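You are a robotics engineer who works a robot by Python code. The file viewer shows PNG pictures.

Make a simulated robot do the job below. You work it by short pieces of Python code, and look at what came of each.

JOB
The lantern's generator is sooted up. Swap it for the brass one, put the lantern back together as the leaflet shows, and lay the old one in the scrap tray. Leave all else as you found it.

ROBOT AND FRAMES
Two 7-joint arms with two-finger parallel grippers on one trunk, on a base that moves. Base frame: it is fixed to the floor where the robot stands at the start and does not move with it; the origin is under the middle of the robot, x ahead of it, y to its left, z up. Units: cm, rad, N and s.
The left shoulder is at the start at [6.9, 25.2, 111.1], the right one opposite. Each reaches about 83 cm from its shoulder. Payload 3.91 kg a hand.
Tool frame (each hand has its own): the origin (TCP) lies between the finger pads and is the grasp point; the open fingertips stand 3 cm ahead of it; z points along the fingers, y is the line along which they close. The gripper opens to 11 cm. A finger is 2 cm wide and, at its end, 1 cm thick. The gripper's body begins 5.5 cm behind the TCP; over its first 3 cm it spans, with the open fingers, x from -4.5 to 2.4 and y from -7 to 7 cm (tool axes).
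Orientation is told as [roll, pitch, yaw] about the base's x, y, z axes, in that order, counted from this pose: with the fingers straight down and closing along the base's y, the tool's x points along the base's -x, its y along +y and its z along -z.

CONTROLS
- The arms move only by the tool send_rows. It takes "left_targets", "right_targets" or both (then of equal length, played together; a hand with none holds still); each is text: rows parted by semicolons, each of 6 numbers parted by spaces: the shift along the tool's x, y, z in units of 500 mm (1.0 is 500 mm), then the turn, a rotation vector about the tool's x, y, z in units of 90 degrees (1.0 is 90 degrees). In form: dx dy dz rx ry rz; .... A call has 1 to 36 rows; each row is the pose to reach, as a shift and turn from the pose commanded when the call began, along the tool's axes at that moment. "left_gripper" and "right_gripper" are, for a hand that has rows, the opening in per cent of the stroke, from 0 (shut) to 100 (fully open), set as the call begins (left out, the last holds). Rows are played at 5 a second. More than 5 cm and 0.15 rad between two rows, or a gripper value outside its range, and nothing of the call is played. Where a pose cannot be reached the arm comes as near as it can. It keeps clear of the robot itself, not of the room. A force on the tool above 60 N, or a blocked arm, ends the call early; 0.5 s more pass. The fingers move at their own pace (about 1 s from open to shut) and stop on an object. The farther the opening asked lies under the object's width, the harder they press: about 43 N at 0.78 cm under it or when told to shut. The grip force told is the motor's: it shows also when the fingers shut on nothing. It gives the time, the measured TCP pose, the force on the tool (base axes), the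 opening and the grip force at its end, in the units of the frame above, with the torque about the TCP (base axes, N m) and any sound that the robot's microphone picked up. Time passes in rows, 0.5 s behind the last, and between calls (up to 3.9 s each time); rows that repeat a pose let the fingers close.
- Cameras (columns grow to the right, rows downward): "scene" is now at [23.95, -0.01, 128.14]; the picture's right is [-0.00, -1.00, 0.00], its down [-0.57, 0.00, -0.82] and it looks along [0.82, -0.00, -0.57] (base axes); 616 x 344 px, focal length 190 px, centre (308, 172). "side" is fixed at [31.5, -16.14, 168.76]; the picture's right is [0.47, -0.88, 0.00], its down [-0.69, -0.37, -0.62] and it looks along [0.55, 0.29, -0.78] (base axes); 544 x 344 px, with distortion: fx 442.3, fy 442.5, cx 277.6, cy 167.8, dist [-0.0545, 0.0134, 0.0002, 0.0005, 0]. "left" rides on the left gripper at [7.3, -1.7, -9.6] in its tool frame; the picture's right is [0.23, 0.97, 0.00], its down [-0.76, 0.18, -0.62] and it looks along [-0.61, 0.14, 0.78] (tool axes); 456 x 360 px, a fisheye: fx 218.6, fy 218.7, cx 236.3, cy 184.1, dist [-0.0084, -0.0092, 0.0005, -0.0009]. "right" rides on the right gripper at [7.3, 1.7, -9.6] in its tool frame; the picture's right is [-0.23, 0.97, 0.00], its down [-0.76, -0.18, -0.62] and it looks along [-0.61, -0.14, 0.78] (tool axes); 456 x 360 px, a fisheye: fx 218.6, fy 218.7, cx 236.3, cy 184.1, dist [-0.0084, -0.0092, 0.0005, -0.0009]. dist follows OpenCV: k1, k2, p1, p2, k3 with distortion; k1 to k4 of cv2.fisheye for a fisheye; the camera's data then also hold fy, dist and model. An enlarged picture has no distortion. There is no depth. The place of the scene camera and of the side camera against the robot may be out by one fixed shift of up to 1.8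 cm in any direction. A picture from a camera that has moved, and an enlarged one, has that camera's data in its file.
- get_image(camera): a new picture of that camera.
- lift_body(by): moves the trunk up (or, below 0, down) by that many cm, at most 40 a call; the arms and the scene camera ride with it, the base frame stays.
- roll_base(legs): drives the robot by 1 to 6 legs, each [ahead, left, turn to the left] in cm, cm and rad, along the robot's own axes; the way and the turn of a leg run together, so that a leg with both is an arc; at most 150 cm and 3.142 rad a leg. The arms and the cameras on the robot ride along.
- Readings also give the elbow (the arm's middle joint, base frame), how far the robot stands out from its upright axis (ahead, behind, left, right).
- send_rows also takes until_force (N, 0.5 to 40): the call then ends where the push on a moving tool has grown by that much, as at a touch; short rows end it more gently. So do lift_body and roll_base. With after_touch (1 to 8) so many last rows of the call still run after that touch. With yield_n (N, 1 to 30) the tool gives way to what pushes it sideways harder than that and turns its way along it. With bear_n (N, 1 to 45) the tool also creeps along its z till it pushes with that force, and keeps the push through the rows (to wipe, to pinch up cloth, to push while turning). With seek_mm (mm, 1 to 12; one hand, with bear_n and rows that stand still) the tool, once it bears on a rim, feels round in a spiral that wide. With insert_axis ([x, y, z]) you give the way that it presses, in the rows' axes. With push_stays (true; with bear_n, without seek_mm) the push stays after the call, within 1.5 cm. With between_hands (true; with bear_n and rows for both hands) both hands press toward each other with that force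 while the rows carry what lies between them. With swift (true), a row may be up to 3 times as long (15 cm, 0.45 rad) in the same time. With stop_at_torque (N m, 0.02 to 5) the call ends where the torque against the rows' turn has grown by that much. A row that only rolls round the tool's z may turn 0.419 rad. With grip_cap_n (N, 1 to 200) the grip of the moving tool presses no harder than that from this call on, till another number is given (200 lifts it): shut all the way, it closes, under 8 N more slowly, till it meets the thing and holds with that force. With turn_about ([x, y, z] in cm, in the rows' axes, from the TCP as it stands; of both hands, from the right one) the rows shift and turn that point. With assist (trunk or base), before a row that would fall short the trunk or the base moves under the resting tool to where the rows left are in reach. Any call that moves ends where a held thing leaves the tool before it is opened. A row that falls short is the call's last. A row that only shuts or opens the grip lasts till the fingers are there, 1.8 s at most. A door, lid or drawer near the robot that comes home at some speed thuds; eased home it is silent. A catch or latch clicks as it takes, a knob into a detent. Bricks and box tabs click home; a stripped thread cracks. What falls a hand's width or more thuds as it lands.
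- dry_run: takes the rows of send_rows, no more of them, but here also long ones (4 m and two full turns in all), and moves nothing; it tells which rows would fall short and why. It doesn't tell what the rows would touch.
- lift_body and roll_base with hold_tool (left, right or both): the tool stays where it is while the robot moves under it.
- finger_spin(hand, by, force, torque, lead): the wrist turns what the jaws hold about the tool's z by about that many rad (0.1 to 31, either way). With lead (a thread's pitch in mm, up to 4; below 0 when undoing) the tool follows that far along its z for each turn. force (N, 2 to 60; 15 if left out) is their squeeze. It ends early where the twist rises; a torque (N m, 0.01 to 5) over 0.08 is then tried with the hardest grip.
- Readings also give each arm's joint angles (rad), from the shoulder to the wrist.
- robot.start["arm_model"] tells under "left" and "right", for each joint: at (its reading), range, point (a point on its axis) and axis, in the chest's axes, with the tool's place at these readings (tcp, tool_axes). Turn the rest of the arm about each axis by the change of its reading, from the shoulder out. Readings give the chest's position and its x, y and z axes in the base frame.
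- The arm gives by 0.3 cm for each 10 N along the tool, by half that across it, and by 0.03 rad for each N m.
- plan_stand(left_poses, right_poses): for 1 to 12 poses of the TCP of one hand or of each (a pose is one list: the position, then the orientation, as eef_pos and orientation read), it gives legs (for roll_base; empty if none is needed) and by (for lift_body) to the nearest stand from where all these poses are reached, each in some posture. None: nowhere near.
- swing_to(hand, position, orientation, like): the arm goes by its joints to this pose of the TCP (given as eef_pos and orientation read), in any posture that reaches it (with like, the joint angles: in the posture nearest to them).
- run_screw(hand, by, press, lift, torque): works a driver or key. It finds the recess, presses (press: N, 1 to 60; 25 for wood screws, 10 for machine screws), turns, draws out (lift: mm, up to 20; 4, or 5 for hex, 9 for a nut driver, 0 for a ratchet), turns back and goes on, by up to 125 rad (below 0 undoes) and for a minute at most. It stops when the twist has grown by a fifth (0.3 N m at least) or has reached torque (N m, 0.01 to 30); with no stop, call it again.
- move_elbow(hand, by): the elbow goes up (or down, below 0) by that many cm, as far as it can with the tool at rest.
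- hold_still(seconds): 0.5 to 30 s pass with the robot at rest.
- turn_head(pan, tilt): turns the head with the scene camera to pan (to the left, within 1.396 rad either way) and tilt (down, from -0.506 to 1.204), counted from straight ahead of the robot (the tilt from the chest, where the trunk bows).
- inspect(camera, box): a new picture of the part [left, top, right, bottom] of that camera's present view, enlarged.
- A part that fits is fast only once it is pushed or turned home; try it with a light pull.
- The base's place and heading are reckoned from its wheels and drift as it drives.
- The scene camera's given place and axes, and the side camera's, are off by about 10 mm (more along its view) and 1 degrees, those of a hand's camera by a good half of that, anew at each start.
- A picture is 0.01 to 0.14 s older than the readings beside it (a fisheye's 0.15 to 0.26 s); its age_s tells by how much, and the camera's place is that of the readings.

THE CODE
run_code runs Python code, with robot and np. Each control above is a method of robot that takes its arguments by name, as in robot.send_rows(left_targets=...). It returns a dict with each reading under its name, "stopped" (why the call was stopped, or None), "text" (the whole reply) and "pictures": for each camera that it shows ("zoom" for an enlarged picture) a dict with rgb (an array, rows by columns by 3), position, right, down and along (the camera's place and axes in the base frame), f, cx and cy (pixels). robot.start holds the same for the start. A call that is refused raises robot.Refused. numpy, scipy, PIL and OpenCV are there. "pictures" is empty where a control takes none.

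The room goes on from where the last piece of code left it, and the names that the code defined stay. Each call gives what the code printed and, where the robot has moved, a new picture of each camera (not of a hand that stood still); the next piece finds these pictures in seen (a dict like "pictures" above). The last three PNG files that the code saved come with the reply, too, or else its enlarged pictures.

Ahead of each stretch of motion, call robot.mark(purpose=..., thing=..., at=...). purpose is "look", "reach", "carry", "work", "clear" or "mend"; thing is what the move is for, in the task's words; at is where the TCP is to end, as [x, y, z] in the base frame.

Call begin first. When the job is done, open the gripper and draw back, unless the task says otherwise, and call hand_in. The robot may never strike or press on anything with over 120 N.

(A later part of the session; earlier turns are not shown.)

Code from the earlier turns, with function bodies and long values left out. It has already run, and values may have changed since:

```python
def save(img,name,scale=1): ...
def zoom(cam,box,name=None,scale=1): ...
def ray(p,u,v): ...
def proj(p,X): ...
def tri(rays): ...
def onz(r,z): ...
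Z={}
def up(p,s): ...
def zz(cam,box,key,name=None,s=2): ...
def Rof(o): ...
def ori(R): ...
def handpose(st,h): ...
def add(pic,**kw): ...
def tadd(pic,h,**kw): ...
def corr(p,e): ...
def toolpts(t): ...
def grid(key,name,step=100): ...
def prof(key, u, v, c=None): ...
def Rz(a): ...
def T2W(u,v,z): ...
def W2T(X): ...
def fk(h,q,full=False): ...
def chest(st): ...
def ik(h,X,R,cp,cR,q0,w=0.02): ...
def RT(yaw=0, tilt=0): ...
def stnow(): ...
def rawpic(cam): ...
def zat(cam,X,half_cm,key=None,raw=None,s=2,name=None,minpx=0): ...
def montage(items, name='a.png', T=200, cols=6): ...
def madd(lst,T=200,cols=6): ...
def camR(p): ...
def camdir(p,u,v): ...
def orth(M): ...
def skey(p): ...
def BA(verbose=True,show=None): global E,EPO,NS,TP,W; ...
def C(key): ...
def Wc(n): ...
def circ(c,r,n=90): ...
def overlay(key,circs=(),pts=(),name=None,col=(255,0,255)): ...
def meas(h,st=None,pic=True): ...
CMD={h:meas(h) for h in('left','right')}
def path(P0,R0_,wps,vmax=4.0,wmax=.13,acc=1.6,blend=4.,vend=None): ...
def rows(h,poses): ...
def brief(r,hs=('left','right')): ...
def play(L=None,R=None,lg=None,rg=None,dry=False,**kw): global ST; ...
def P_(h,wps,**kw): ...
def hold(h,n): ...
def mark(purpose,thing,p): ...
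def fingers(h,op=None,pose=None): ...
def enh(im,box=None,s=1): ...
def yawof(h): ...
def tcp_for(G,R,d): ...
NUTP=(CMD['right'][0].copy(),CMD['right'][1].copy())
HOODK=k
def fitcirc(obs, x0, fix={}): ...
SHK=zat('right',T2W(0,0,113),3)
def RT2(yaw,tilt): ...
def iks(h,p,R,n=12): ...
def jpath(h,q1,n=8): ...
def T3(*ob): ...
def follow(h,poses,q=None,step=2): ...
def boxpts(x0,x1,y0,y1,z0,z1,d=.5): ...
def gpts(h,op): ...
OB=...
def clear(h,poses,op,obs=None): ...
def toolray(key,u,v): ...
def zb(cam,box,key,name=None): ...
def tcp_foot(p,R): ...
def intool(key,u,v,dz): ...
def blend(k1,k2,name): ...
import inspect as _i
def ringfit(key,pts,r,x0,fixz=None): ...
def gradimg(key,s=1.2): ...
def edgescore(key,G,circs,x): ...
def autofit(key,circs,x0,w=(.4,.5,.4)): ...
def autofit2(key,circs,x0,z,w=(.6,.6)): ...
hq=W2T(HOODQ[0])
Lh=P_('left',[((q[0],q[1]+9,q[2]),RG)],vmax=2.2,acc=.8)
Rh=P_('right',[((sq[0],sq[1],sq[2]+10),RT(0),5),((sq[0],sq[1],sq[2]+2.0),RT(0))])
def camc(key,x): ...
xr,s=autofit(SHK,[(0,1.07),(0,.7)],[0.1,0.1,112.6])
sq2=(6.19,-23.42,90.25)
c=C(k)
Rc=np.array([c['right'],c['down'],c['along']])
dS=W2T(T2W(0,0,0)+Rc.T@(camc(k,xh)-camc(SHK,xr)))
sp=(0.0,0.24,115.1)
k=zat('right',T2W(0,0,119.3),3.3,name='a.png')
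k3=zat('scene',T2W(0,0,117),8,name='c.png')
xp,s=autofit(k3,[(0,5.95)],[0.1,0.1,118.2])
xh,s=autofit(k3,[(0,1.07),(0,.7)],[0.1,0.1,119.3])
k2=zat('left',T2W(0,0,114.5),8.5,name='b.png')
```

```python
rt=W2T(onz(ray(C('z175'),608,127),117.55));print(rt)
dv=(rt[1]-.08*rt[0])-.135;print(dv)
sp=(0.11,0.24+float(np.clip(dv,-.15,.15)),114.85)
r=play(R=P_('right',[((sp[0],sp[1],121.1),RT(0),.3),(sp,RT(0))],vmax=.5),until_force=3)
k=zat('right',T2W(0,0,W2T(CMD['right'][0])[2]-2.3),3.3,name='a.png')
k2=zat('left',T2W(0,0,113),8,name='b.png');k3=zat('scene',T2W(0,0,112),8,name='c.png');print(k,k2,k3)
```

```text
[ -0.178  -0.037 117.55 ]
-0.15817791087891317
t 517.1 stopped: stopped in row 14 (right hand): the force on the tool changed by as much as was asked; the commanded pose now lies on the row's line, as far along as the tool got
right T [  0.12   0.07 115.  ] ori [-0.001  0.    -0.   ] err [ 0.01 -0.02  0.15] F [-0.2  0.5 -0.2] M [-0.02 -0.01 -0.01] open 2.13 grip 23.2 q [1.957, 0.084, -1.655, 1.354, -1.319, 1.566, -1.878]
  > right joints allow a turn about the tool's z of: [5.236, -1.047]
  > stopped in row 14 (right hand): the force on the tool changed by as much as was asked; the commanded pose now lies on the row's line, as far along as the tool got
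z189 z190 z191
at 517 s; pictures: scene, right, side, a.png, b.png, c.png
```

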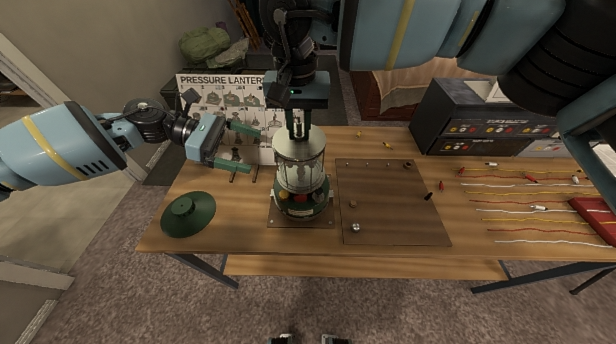

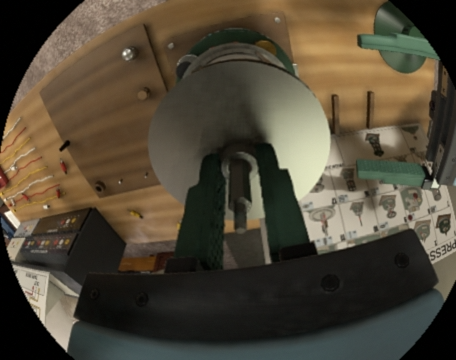

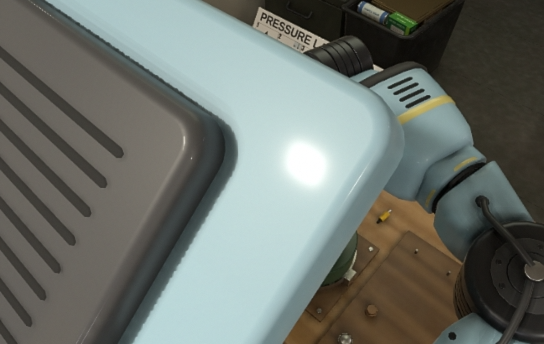

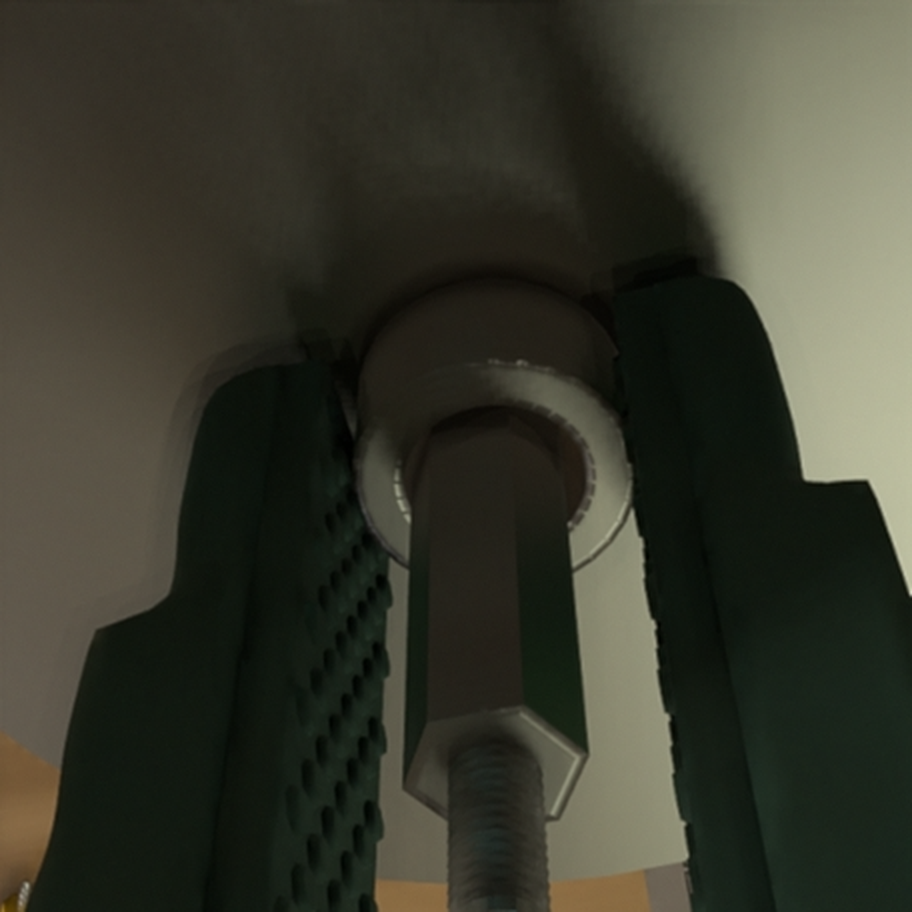

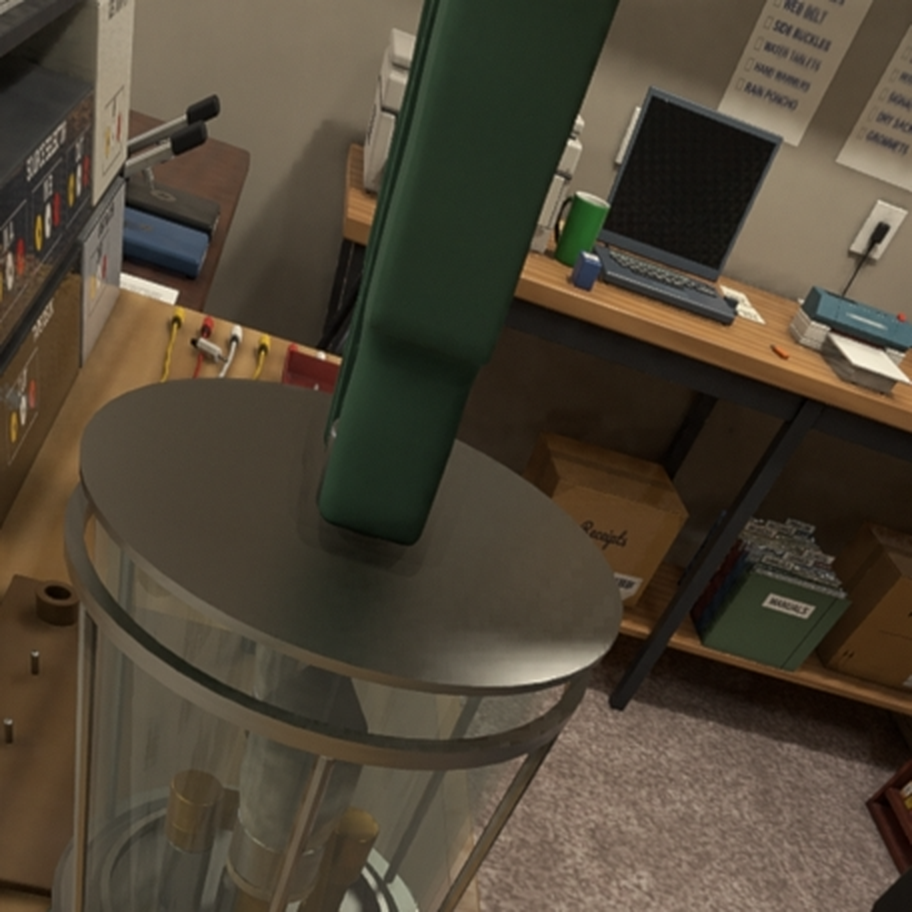

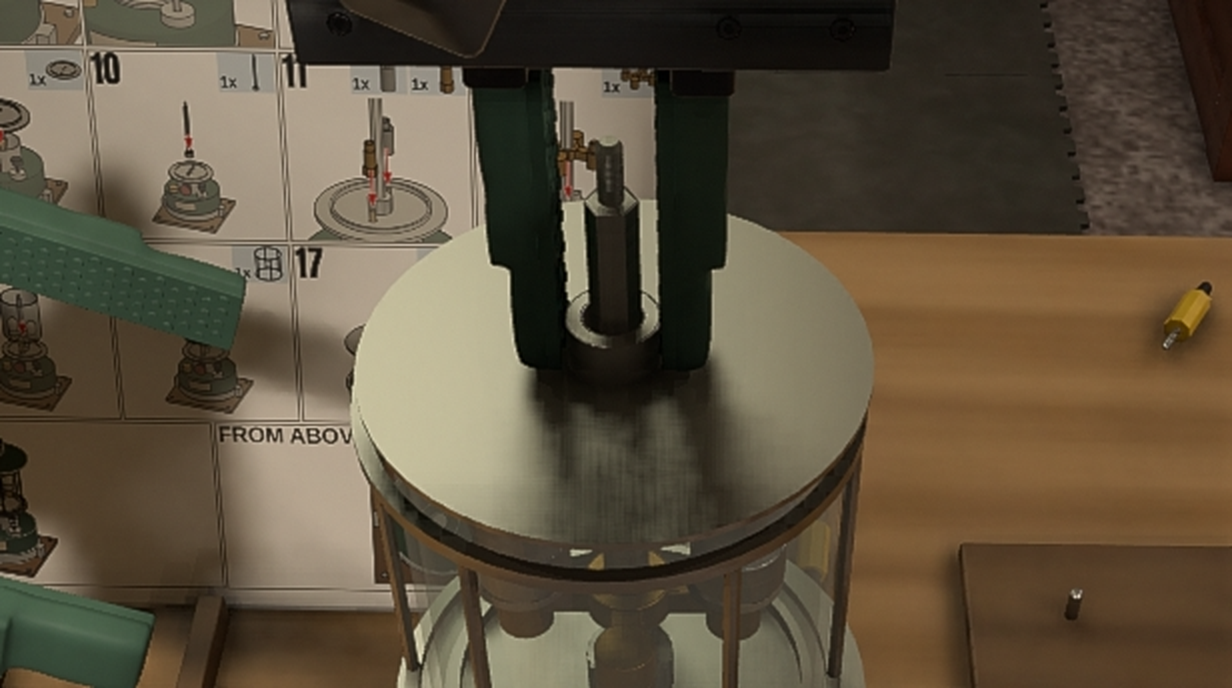

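```python
p=W2T(CMD['right'][0]);mark('clear','heat plate',(p[0],p[1],123))
r=play(R=hold('right',2),rg=40)
nq=np.array(NUTP) if len(np.shape(NUTP))==1 else W2T(NUTP[0]);print(nq)
Rh=P_('right',[((p[0],p[1],123),RT(0),2.5),((nq[0],nq[1],119),RT(0),6),((nq[0],nq[1],nq[2]+2.6),RT(0))])
Lh=P_('left',[((hq[0],hq[1]-2,104),RT(0),5),((hq[0],hq[1],hq[2]+3.2),RT(0))])
print(len(Rh),len(Lh));play(L=Lh,R=Rh,dry=True)
print([np.round(W2T(a),1).tolist() for a,b in Rh]);print([np.round(W2T(a),1).tolist() for a,b in Lh])
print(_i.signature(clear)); print(OB if 'OB' in globals() else None)
```

```text
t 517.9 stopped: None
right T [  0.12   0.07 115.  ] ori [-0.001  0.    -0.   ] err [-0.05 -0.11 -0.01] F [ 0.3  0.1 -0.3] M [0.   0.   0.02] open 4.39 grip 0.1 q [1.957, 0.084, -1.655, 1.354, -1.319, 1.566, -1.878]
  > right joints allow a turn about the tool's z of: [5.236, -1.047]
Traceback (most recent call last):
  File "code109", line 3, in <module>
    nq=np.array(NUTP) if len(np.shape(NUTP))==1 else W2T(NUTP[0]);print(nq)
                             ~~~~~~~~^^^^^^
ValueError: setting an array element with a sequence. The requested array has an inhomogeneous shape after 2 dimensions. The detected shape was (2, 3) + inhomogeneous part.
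at 518 s; pictures: scene, right, side
```

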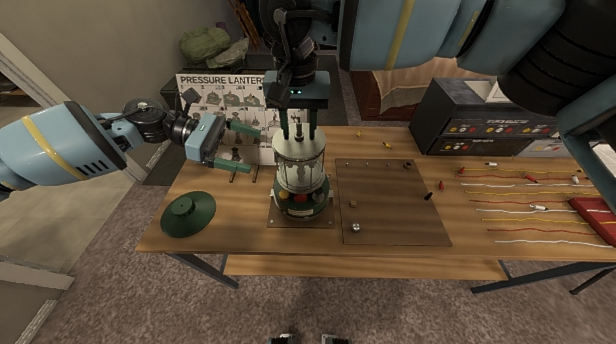

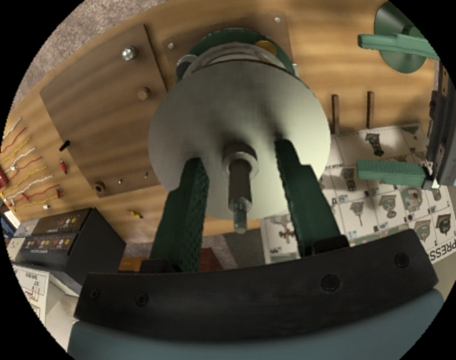

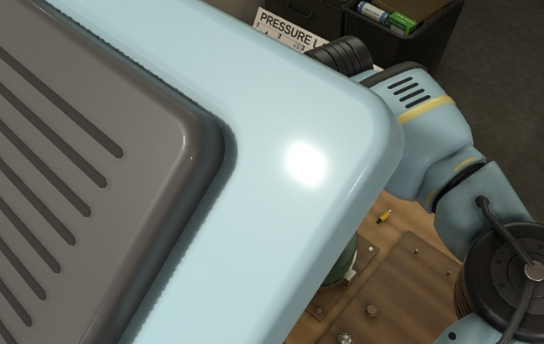

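```python
nq=W2T(NUTP[0]);print(nq)
Rh=P_('right',[((p[0],p[1],123),RT(0),2.5),((nq[0],nq[1],119),RT(0),6),((nq[0],nq[1],nq[2]+2.6),RT(0))])
Lh=P_('left',[((hq[0],hq[1]-2,104),RT(0),5),((hq[0],hq[1],hq[2]+3.2),RT(0))])
print(len(Rh),len(Lh));play(L=Lh,R=Rh,dry=True)
print([np.round(W2T(a),1).tolist() for a,b in Rh]);print([np.round(W2T(a),1).tolist() for a,b in Lh])
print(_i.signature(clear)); print(OB if 'OB' in globals() else None)
```

```text
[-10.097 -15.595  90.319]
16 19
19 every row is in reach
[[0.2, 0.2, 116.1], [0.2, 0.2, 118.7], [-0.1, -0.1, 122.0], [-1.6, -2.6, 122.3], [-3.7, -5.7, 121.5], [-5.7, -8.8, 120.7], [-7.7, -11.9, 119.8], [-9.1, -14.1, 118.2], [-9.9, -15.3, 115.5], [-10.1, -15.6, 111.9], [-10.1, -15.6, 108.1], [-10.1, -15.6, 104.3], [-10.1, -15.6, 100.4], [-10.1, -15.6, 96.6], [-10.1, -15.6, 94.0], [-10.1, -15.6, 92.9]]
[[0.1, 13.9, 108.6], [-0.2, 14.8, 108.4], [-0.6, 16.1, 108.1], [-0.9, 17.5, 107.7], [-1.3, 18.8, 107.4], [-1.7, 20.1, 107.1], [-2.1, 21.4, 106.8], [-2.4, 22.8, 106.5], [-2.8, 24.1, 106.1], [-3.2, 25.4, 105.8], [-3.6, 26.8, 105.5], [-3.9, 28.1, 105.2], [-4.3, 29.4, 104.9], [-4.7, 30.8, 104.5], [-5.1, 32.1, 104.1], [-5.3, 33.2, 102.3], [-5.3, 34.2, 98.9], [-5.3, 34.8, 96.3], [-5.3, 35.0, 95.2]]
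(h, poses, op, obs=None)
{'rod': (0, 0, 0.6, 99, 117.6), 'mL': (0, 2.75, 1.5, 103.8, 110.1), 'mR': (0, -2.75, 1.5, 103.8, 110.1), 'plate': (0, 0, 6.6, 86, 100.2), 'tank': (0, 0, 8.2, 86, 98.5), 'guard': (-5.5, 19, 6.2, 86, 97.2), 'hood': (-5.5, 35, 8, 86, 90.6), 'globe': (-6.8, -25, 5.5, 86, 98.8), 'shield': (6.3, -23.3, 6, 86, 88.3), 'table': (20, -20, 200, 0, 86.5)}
at 518 s; pictures: scene, side
```

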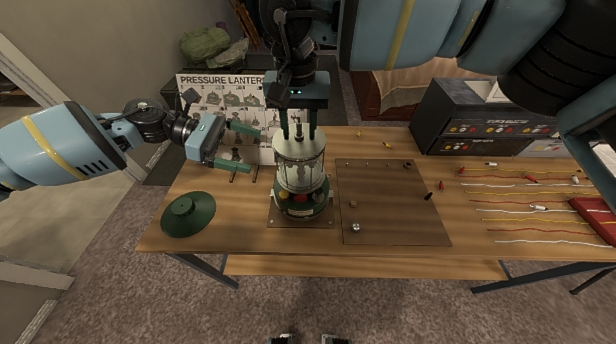

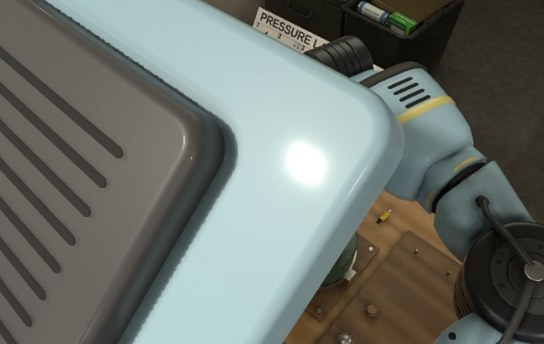

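```python
Rh=P_('right',[((p[0],p[1],124),RT(0),2.5),((nq[0],nq[1],120),RT(0),6),((nq[0],nq[1],nq[2]+2.6),RT(0))])
mark('reach','hood',hq)
r=play(L=Lh,R=Rh,lg=72,rg=40)
kh=zat('left',T2W(hq[0],hq[1],90.3),6.5);kn=zat('right',T2W(nq[0],nq[1],87.5),3.5)
xh,s=autofit(kh,[(0,2.78)],[hq[0],hq[1],90.5],(.6,.6,.5));print('hood',xh,s)
xr,s=autofit(HOODK,[(0,2.78)],[0.1,0.1,116.34],(.6,.6,.5));print('ref',xr,s,camc(HOODK,xr), W2T(handpose(Z[HOODK]['st'],'left')[0]))
print('needed', W2T(CMD['left'][0])+xh-(xr-W2T(C(HOODK)['position']))-W2T(C(kh)['position']))
overlay(kh,[(*xh,2.78),(*xh,.35)],name='a.png');overlay(HOODK,[(*xr,2.78),(*xr,.35)],name='b.png')
overlay(kn,[(-10,-15.5,88,1.3),(-10,-15.5,86.5,1.3)],pts=fingers('right',pose=(T2W(*nq),RT(0))),name='c.png')
```

```text
t 522.1 stopped: None
left T [-5.24 35.09 95.26] ori [-0.     0.003 -0.004] err [0.1  0.07 0.09] F [-0.1 -0.   0.4] M [0.01 0.01 0.04] open 7.95 grip 0.1 q [1.515, 1.185, -1.681, 1.855, -1.723, 1.318, -2.456]
right T [-10.1  -15.64  92.97] ori [-0.001  0.    -0.   ] err [-0.   -0.04  0.05] F [-0.8  0.4 -0.2] M [-0.03  0.04  0.03] open 4.39 grip 0.0 q [1.618, 0.579, -1.911, 2.016, -1.815, 1.258, -1.649]
  > left joints allow a turn about the tool's z of: [0.524, -5.411]
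  > right joints allow a turn about the tool's z of: [5.061, -1.396]
hood [-5.44  35.076 90.385] 0.028972095475451046
ref [  0.027   0.136 116.267] 0.02559277806018819 [ 0.783 -1.268 13.463] [  0.175   0.037 117.69 ]
needed [-5.607 34.863 91.648]
at 522 s; pictures: scene, right, left, side, a.png, b.png, c.png
```

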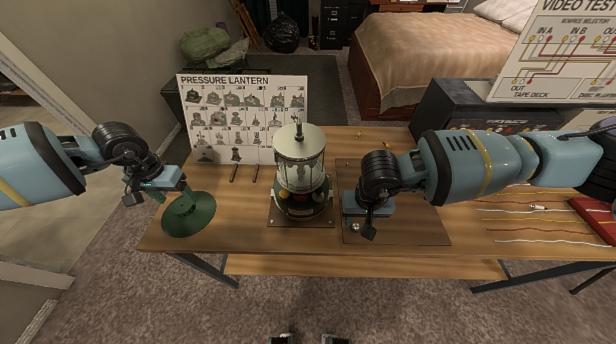

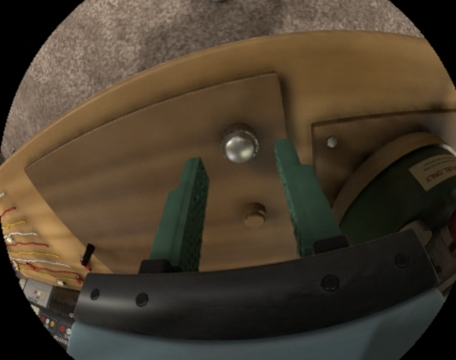

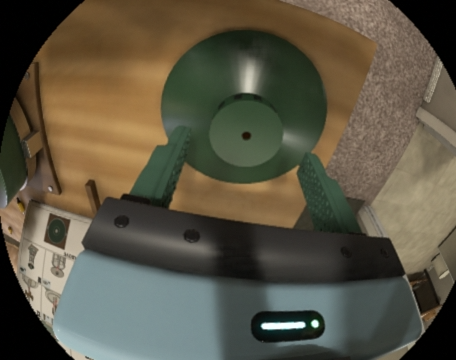

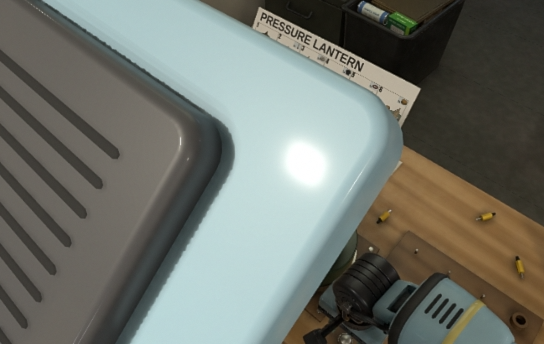

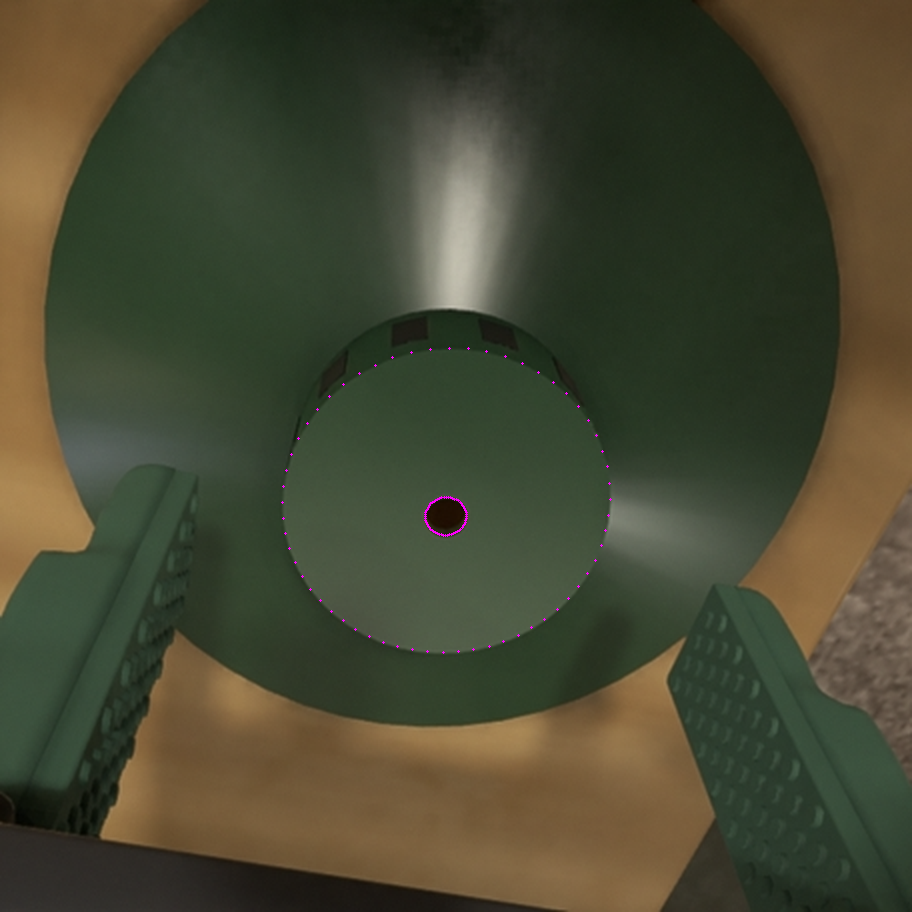

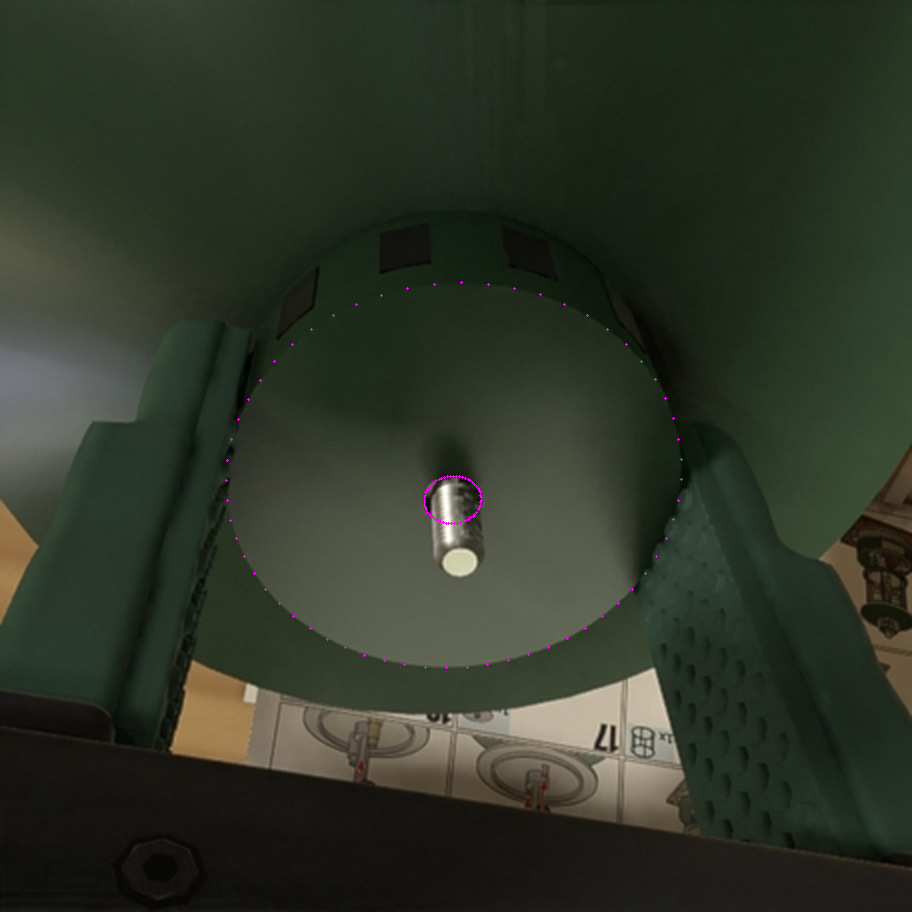

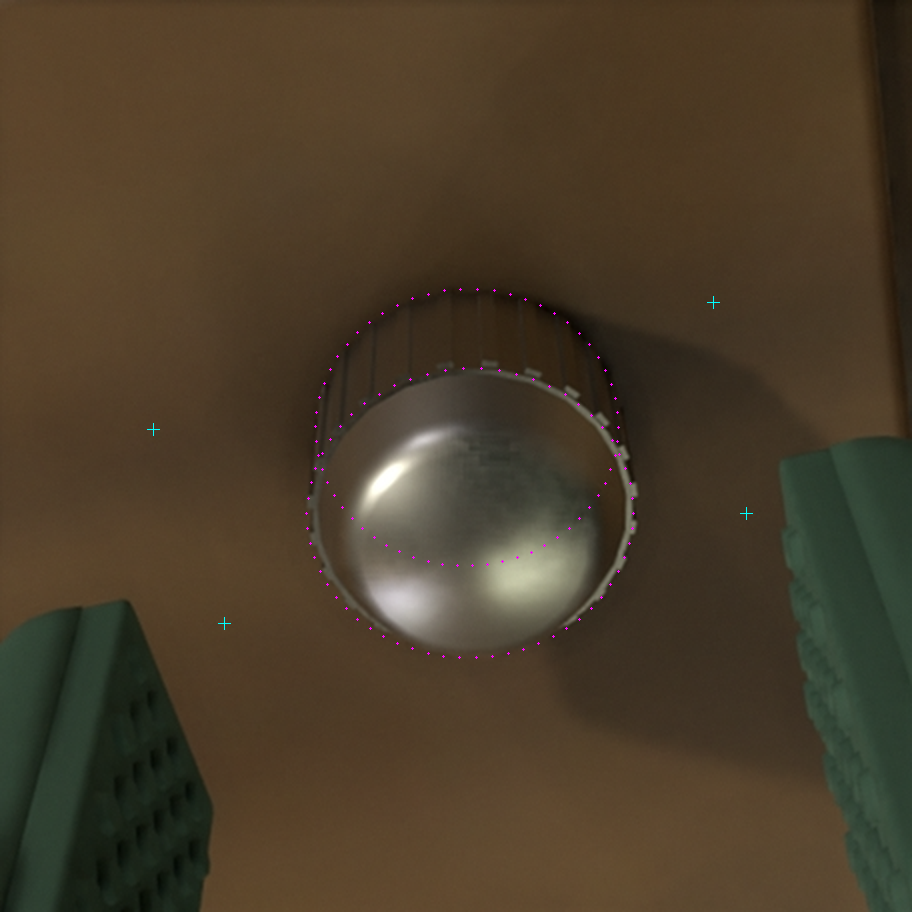

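```python
def shift(key,x,refc):
    c=C(key);Rc=np.array([c['right'],c['down'],c['along']]);return W2T(T2W(0,0,0)+Rc.T@(camc(key,x)-refc))
HC=camc(HOODK,xr)
hq2=W2T(CMD['left'][0])+shift(kh,xh,HC);print(hq2)
hq2=np.clip(hq2,hq-[.3,.25,.3],hq+.25)
nq2=(nq[0],nq[1]+.03,90.05)
mark('reach','hood',hq2)
r=play(L=P_('left',[(hq2,RT(0))],vmax=.8),R=P_('right',[(nq2,RT(0))],vmax=.8),until_force=4)
r=play(L=hold('left',5),R=hold('right',5),lg=0,rg=0,grip_cap_n=30)
kh=zat('left',T2W(hq[0],hq[1],90.3),5.5);kn=zat('right',T2W(nq[0],nq[1],87.8),3.3)
xh,s=autofit(kh,[(0,2.78),(0,.35)],[hq[0],hq[1],90.5],(.6,.6,.5));dH=shift(kh,xh,HC);print('hood',xh,s,dH)
overlay(kh,[(*xh,2.78),(*xh,.35)],name='a.png')
overlay(kn,[(-10,-15.5,88,1.3),(-10,-15.5,86.5,1.3)],pts=fingers('right'),name='c.png')
```

```text
[-5.554 34.943 91.698]
t 523.9 stopped: None
left T [-5.46 34.99 91.79] ori [ 0.     0.003 -0.002] err [0.1  0.04 0.09] F [-0.1  0.5  0.3] M [ 0.   -0.05 -0.01] open 7.95 grip 0.0 q [1.449, 1.161, -1.702, 1.822, -1.768, 1.246, -2.447]
right T [-10.03 -15.55  90.11] ori [-0.001  0.    -0.   ] err [0.07 0.02 0.06] F [-0.1 -0.  -0.5] M [-0.01  0.03  0.03] open 4.39 grip 0.0 q [1.566, 0.56, -1.936, 1.972, -1.869, 1.222, -1.649]
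  > left joints allow a turn about the tool's z of: [0.524, -5.411]
  > right joints allow a turn about the tool's z of: [5.061, -1.396]
t 525.9 stopped: None
left T [-5.46 34.98 91.79] ori [ 0.     0.003 -0.002] err [0.1  0.03 0.09] F [-0.6  0.1  0.3] M [ 0.1  -0.05  0.04] open 5.44 grip 25.7 q [1.449, 1.161, -1.702, 1.822, -1.768, 1.246, -2.447]
right T [-10.04 -15.55  90.1 ] ori [-0.001  0.    -0.   ] err [0.06 0.01 0.05] F [ 0.2 -0.1  0.2] M [ 0.03 -0.02  0.03] open 2.38 grip 27.7 q [1.564, 0.56, -1.936, 1.972, -1.869, 1.222, -1.649]
  > left joints allow a turn about the tool's z of: [0.524, -5.411]
  > right joints allow a turn about the tool's z of: [5.061, -1.396]
hood [-5.591 34.98  90.486] 0.05419823889182021 [0.074 0.007 0.034]
at 526 s; pictures: scene, right, left, side, a.png, c.png
```

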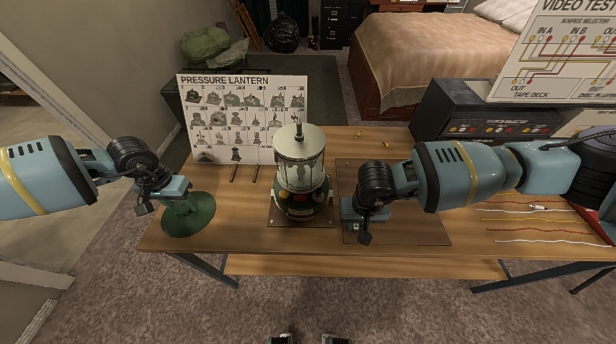

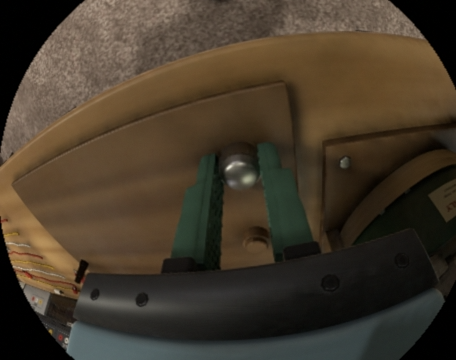

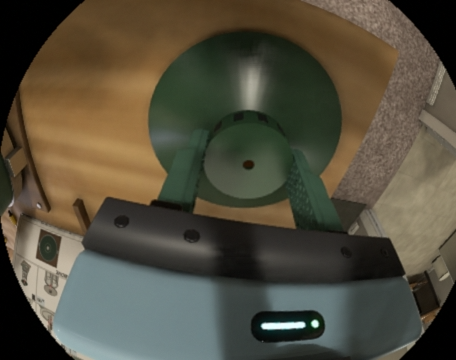

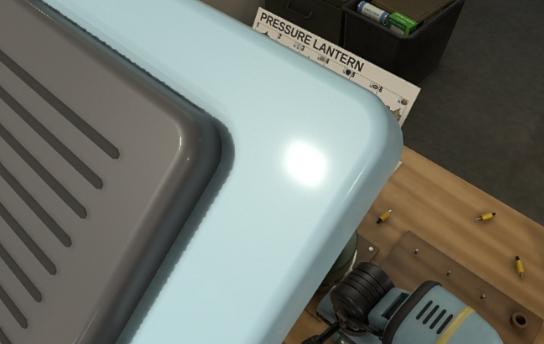

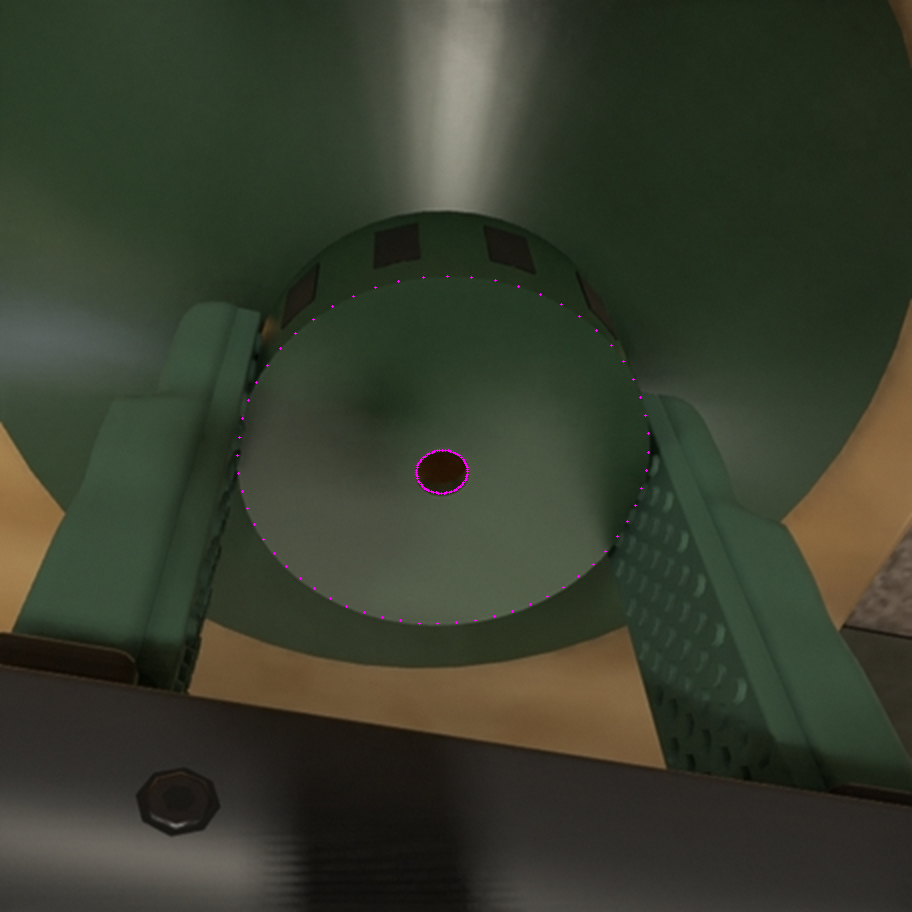

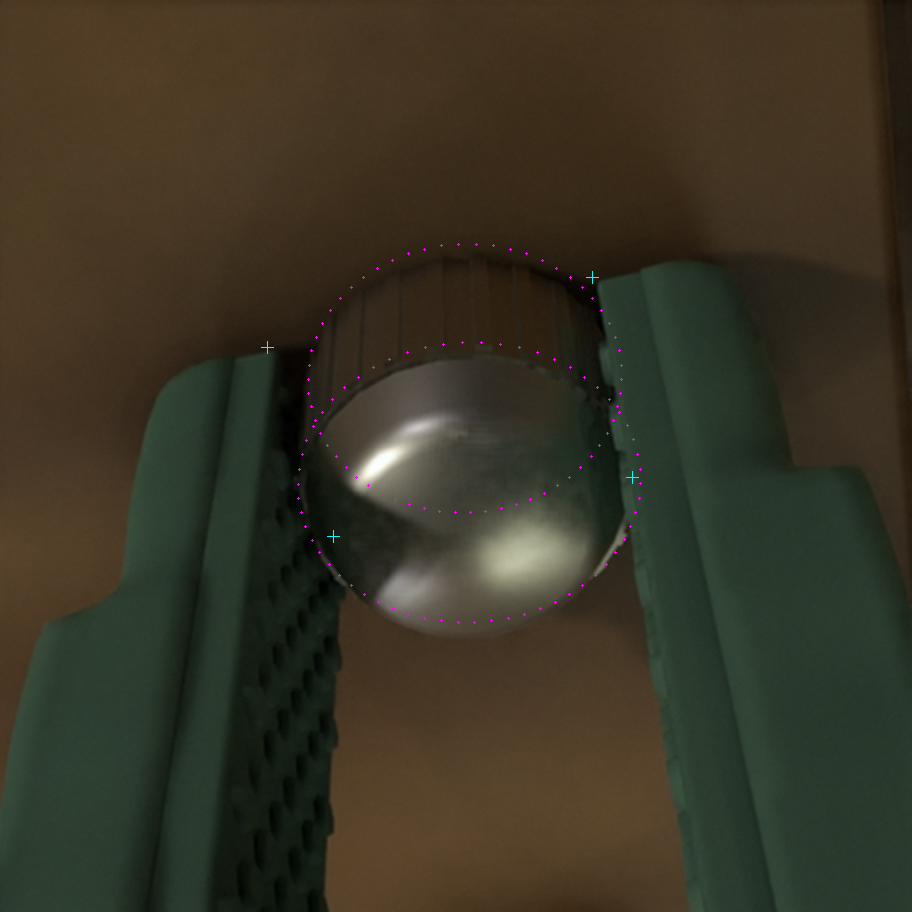

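```python
hp=(0.1-dH[0],0.12-dH[1],117.55-dH[2]);print(hp)
mark('carry','hood',hp)
Lh=P_('left',[((hq2[0],hq2[1],110),RT(0),8),((-3.2,20,126),RT(0))])
Rh=P_('right',[((nq2[0],nq2[1],108),RT(0),8),((-2,-19,121),RT(0))])
r=play(L=Lh,R=Rh)
kr0=zat('right',T2W(0,0,116.5),4,name='a.png');ks0=zat('scene',T2W(0,0,117),5,name='b.png');print(kr0,ks0)
```

```text
(np.float64(0.025820549982047844), np.float64(0.11288710077038457), np.float64(117.51562147501204))
t 528.9 stopped: None
left T [ -3.    19.97 126.13] ori [ 0.001  0.    -0.003] err [ 0.2  -0.03  0.13] F [-0.1  0.5 -0.1] M [ 0.04 -0.01  0.01] open 5.44 grip 26.1 q [2.121, 0.782, -1.538, 1.74, -1.222, 1.834, -2.136]
right T [ -2.06 -19.1  121.02] ori [-0.001  0.    -0.   ] err [-0.06 -0.1   0.02] F [-0.6 -0.9  0.1] M [ 0.03 -0.02 -0.01] open 2.38 grip 27.8 q [2.049, 0.625, -1.593, 1.744, -1.267, 1.698, -2.002]
  > left joints allow a turn about the tool's z of: [0.873, -5.411]
  > right joints allow a turn about the tool's z of: [5.411, -1.047]
z196 z197
at 529 s; pictures: scene, right, left, side, a.png, b.png
```

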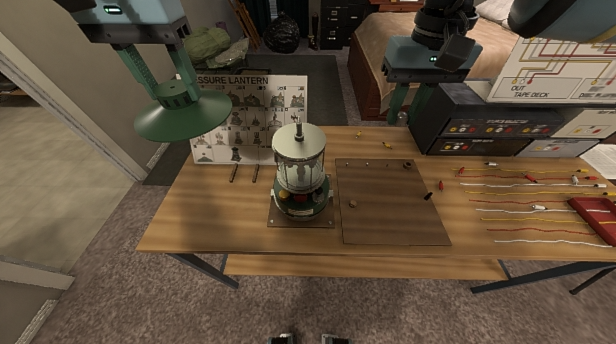

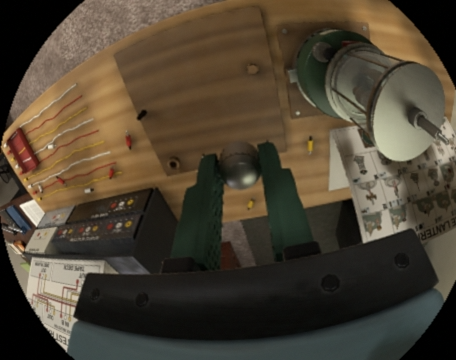

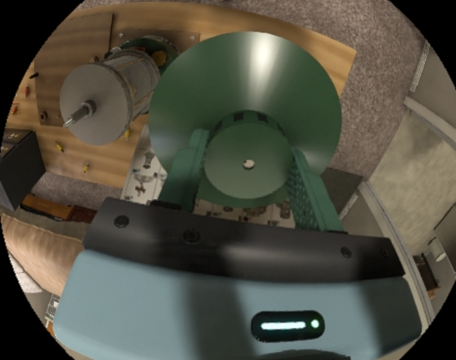

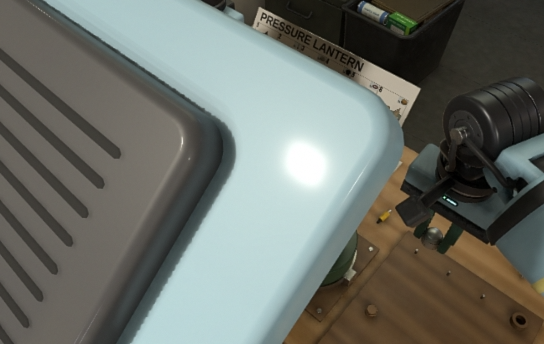

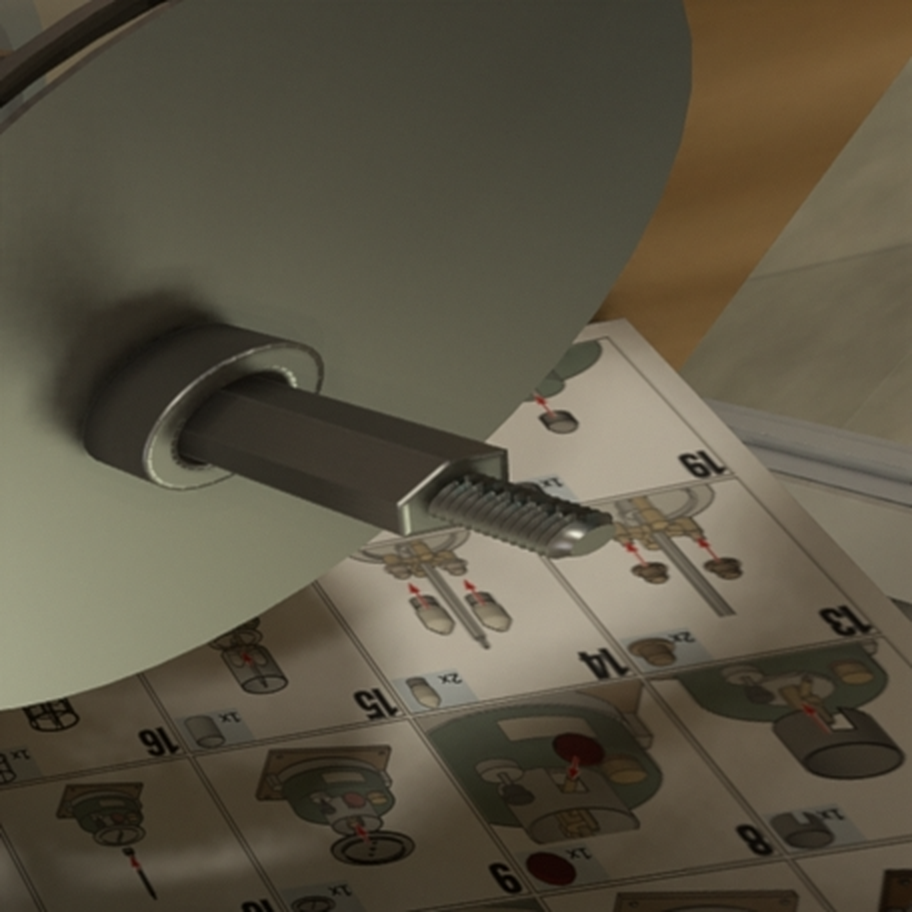

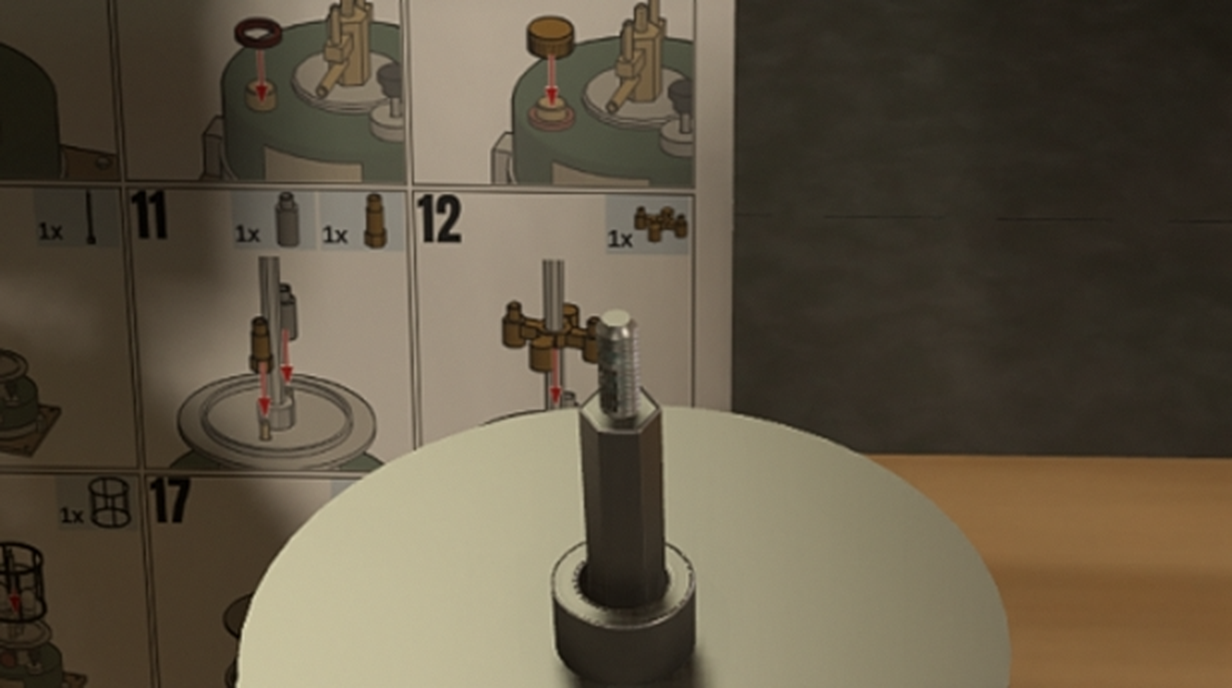

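```python
TIP=tri([ray(C(kr0),591,540),ray(C(ks0),615,317)]);print(TIP if not isinstance(TIP,np.ndarray) else W2T(TIP))
r=play(L=P_('left',[((hp[0],hp[1],126),RT(0),3),((hp[0],hp[1],119.4),RT(0))]))
kr1=zat('right',T2W(0,0,117.5),4.5,name='a.png');ks1=zat('scene',T2W(0,0,117.5),5,name='b.png');kl1=zat('left',T2W(0,0,118),2,name='c.png');print(kr1,ks1,kl1)
```

```text
(array([ 72.281,  -0.578, 117.475]), [0.01, 0.01])
t 531.2 stopped: None
left T [  0.08   0.07 119.42] ori [ 0.001  0.    -0.003] err [ 0.05 -0.05  0.02] F [ 0.1  0.2 -1. ] M [ 0.01  0.02 -0.05] open 5.44 grip 25.6 q [2.021, 0.264, -1.618, 1.482, -1.276, 1.632, -1.927]
  > left joints allow a turn about the tool's z of: [1.047, -5.411]
z198 z199 z200
at 531 s; pictures: scene, left, side, a.png, b.png, c.png
```

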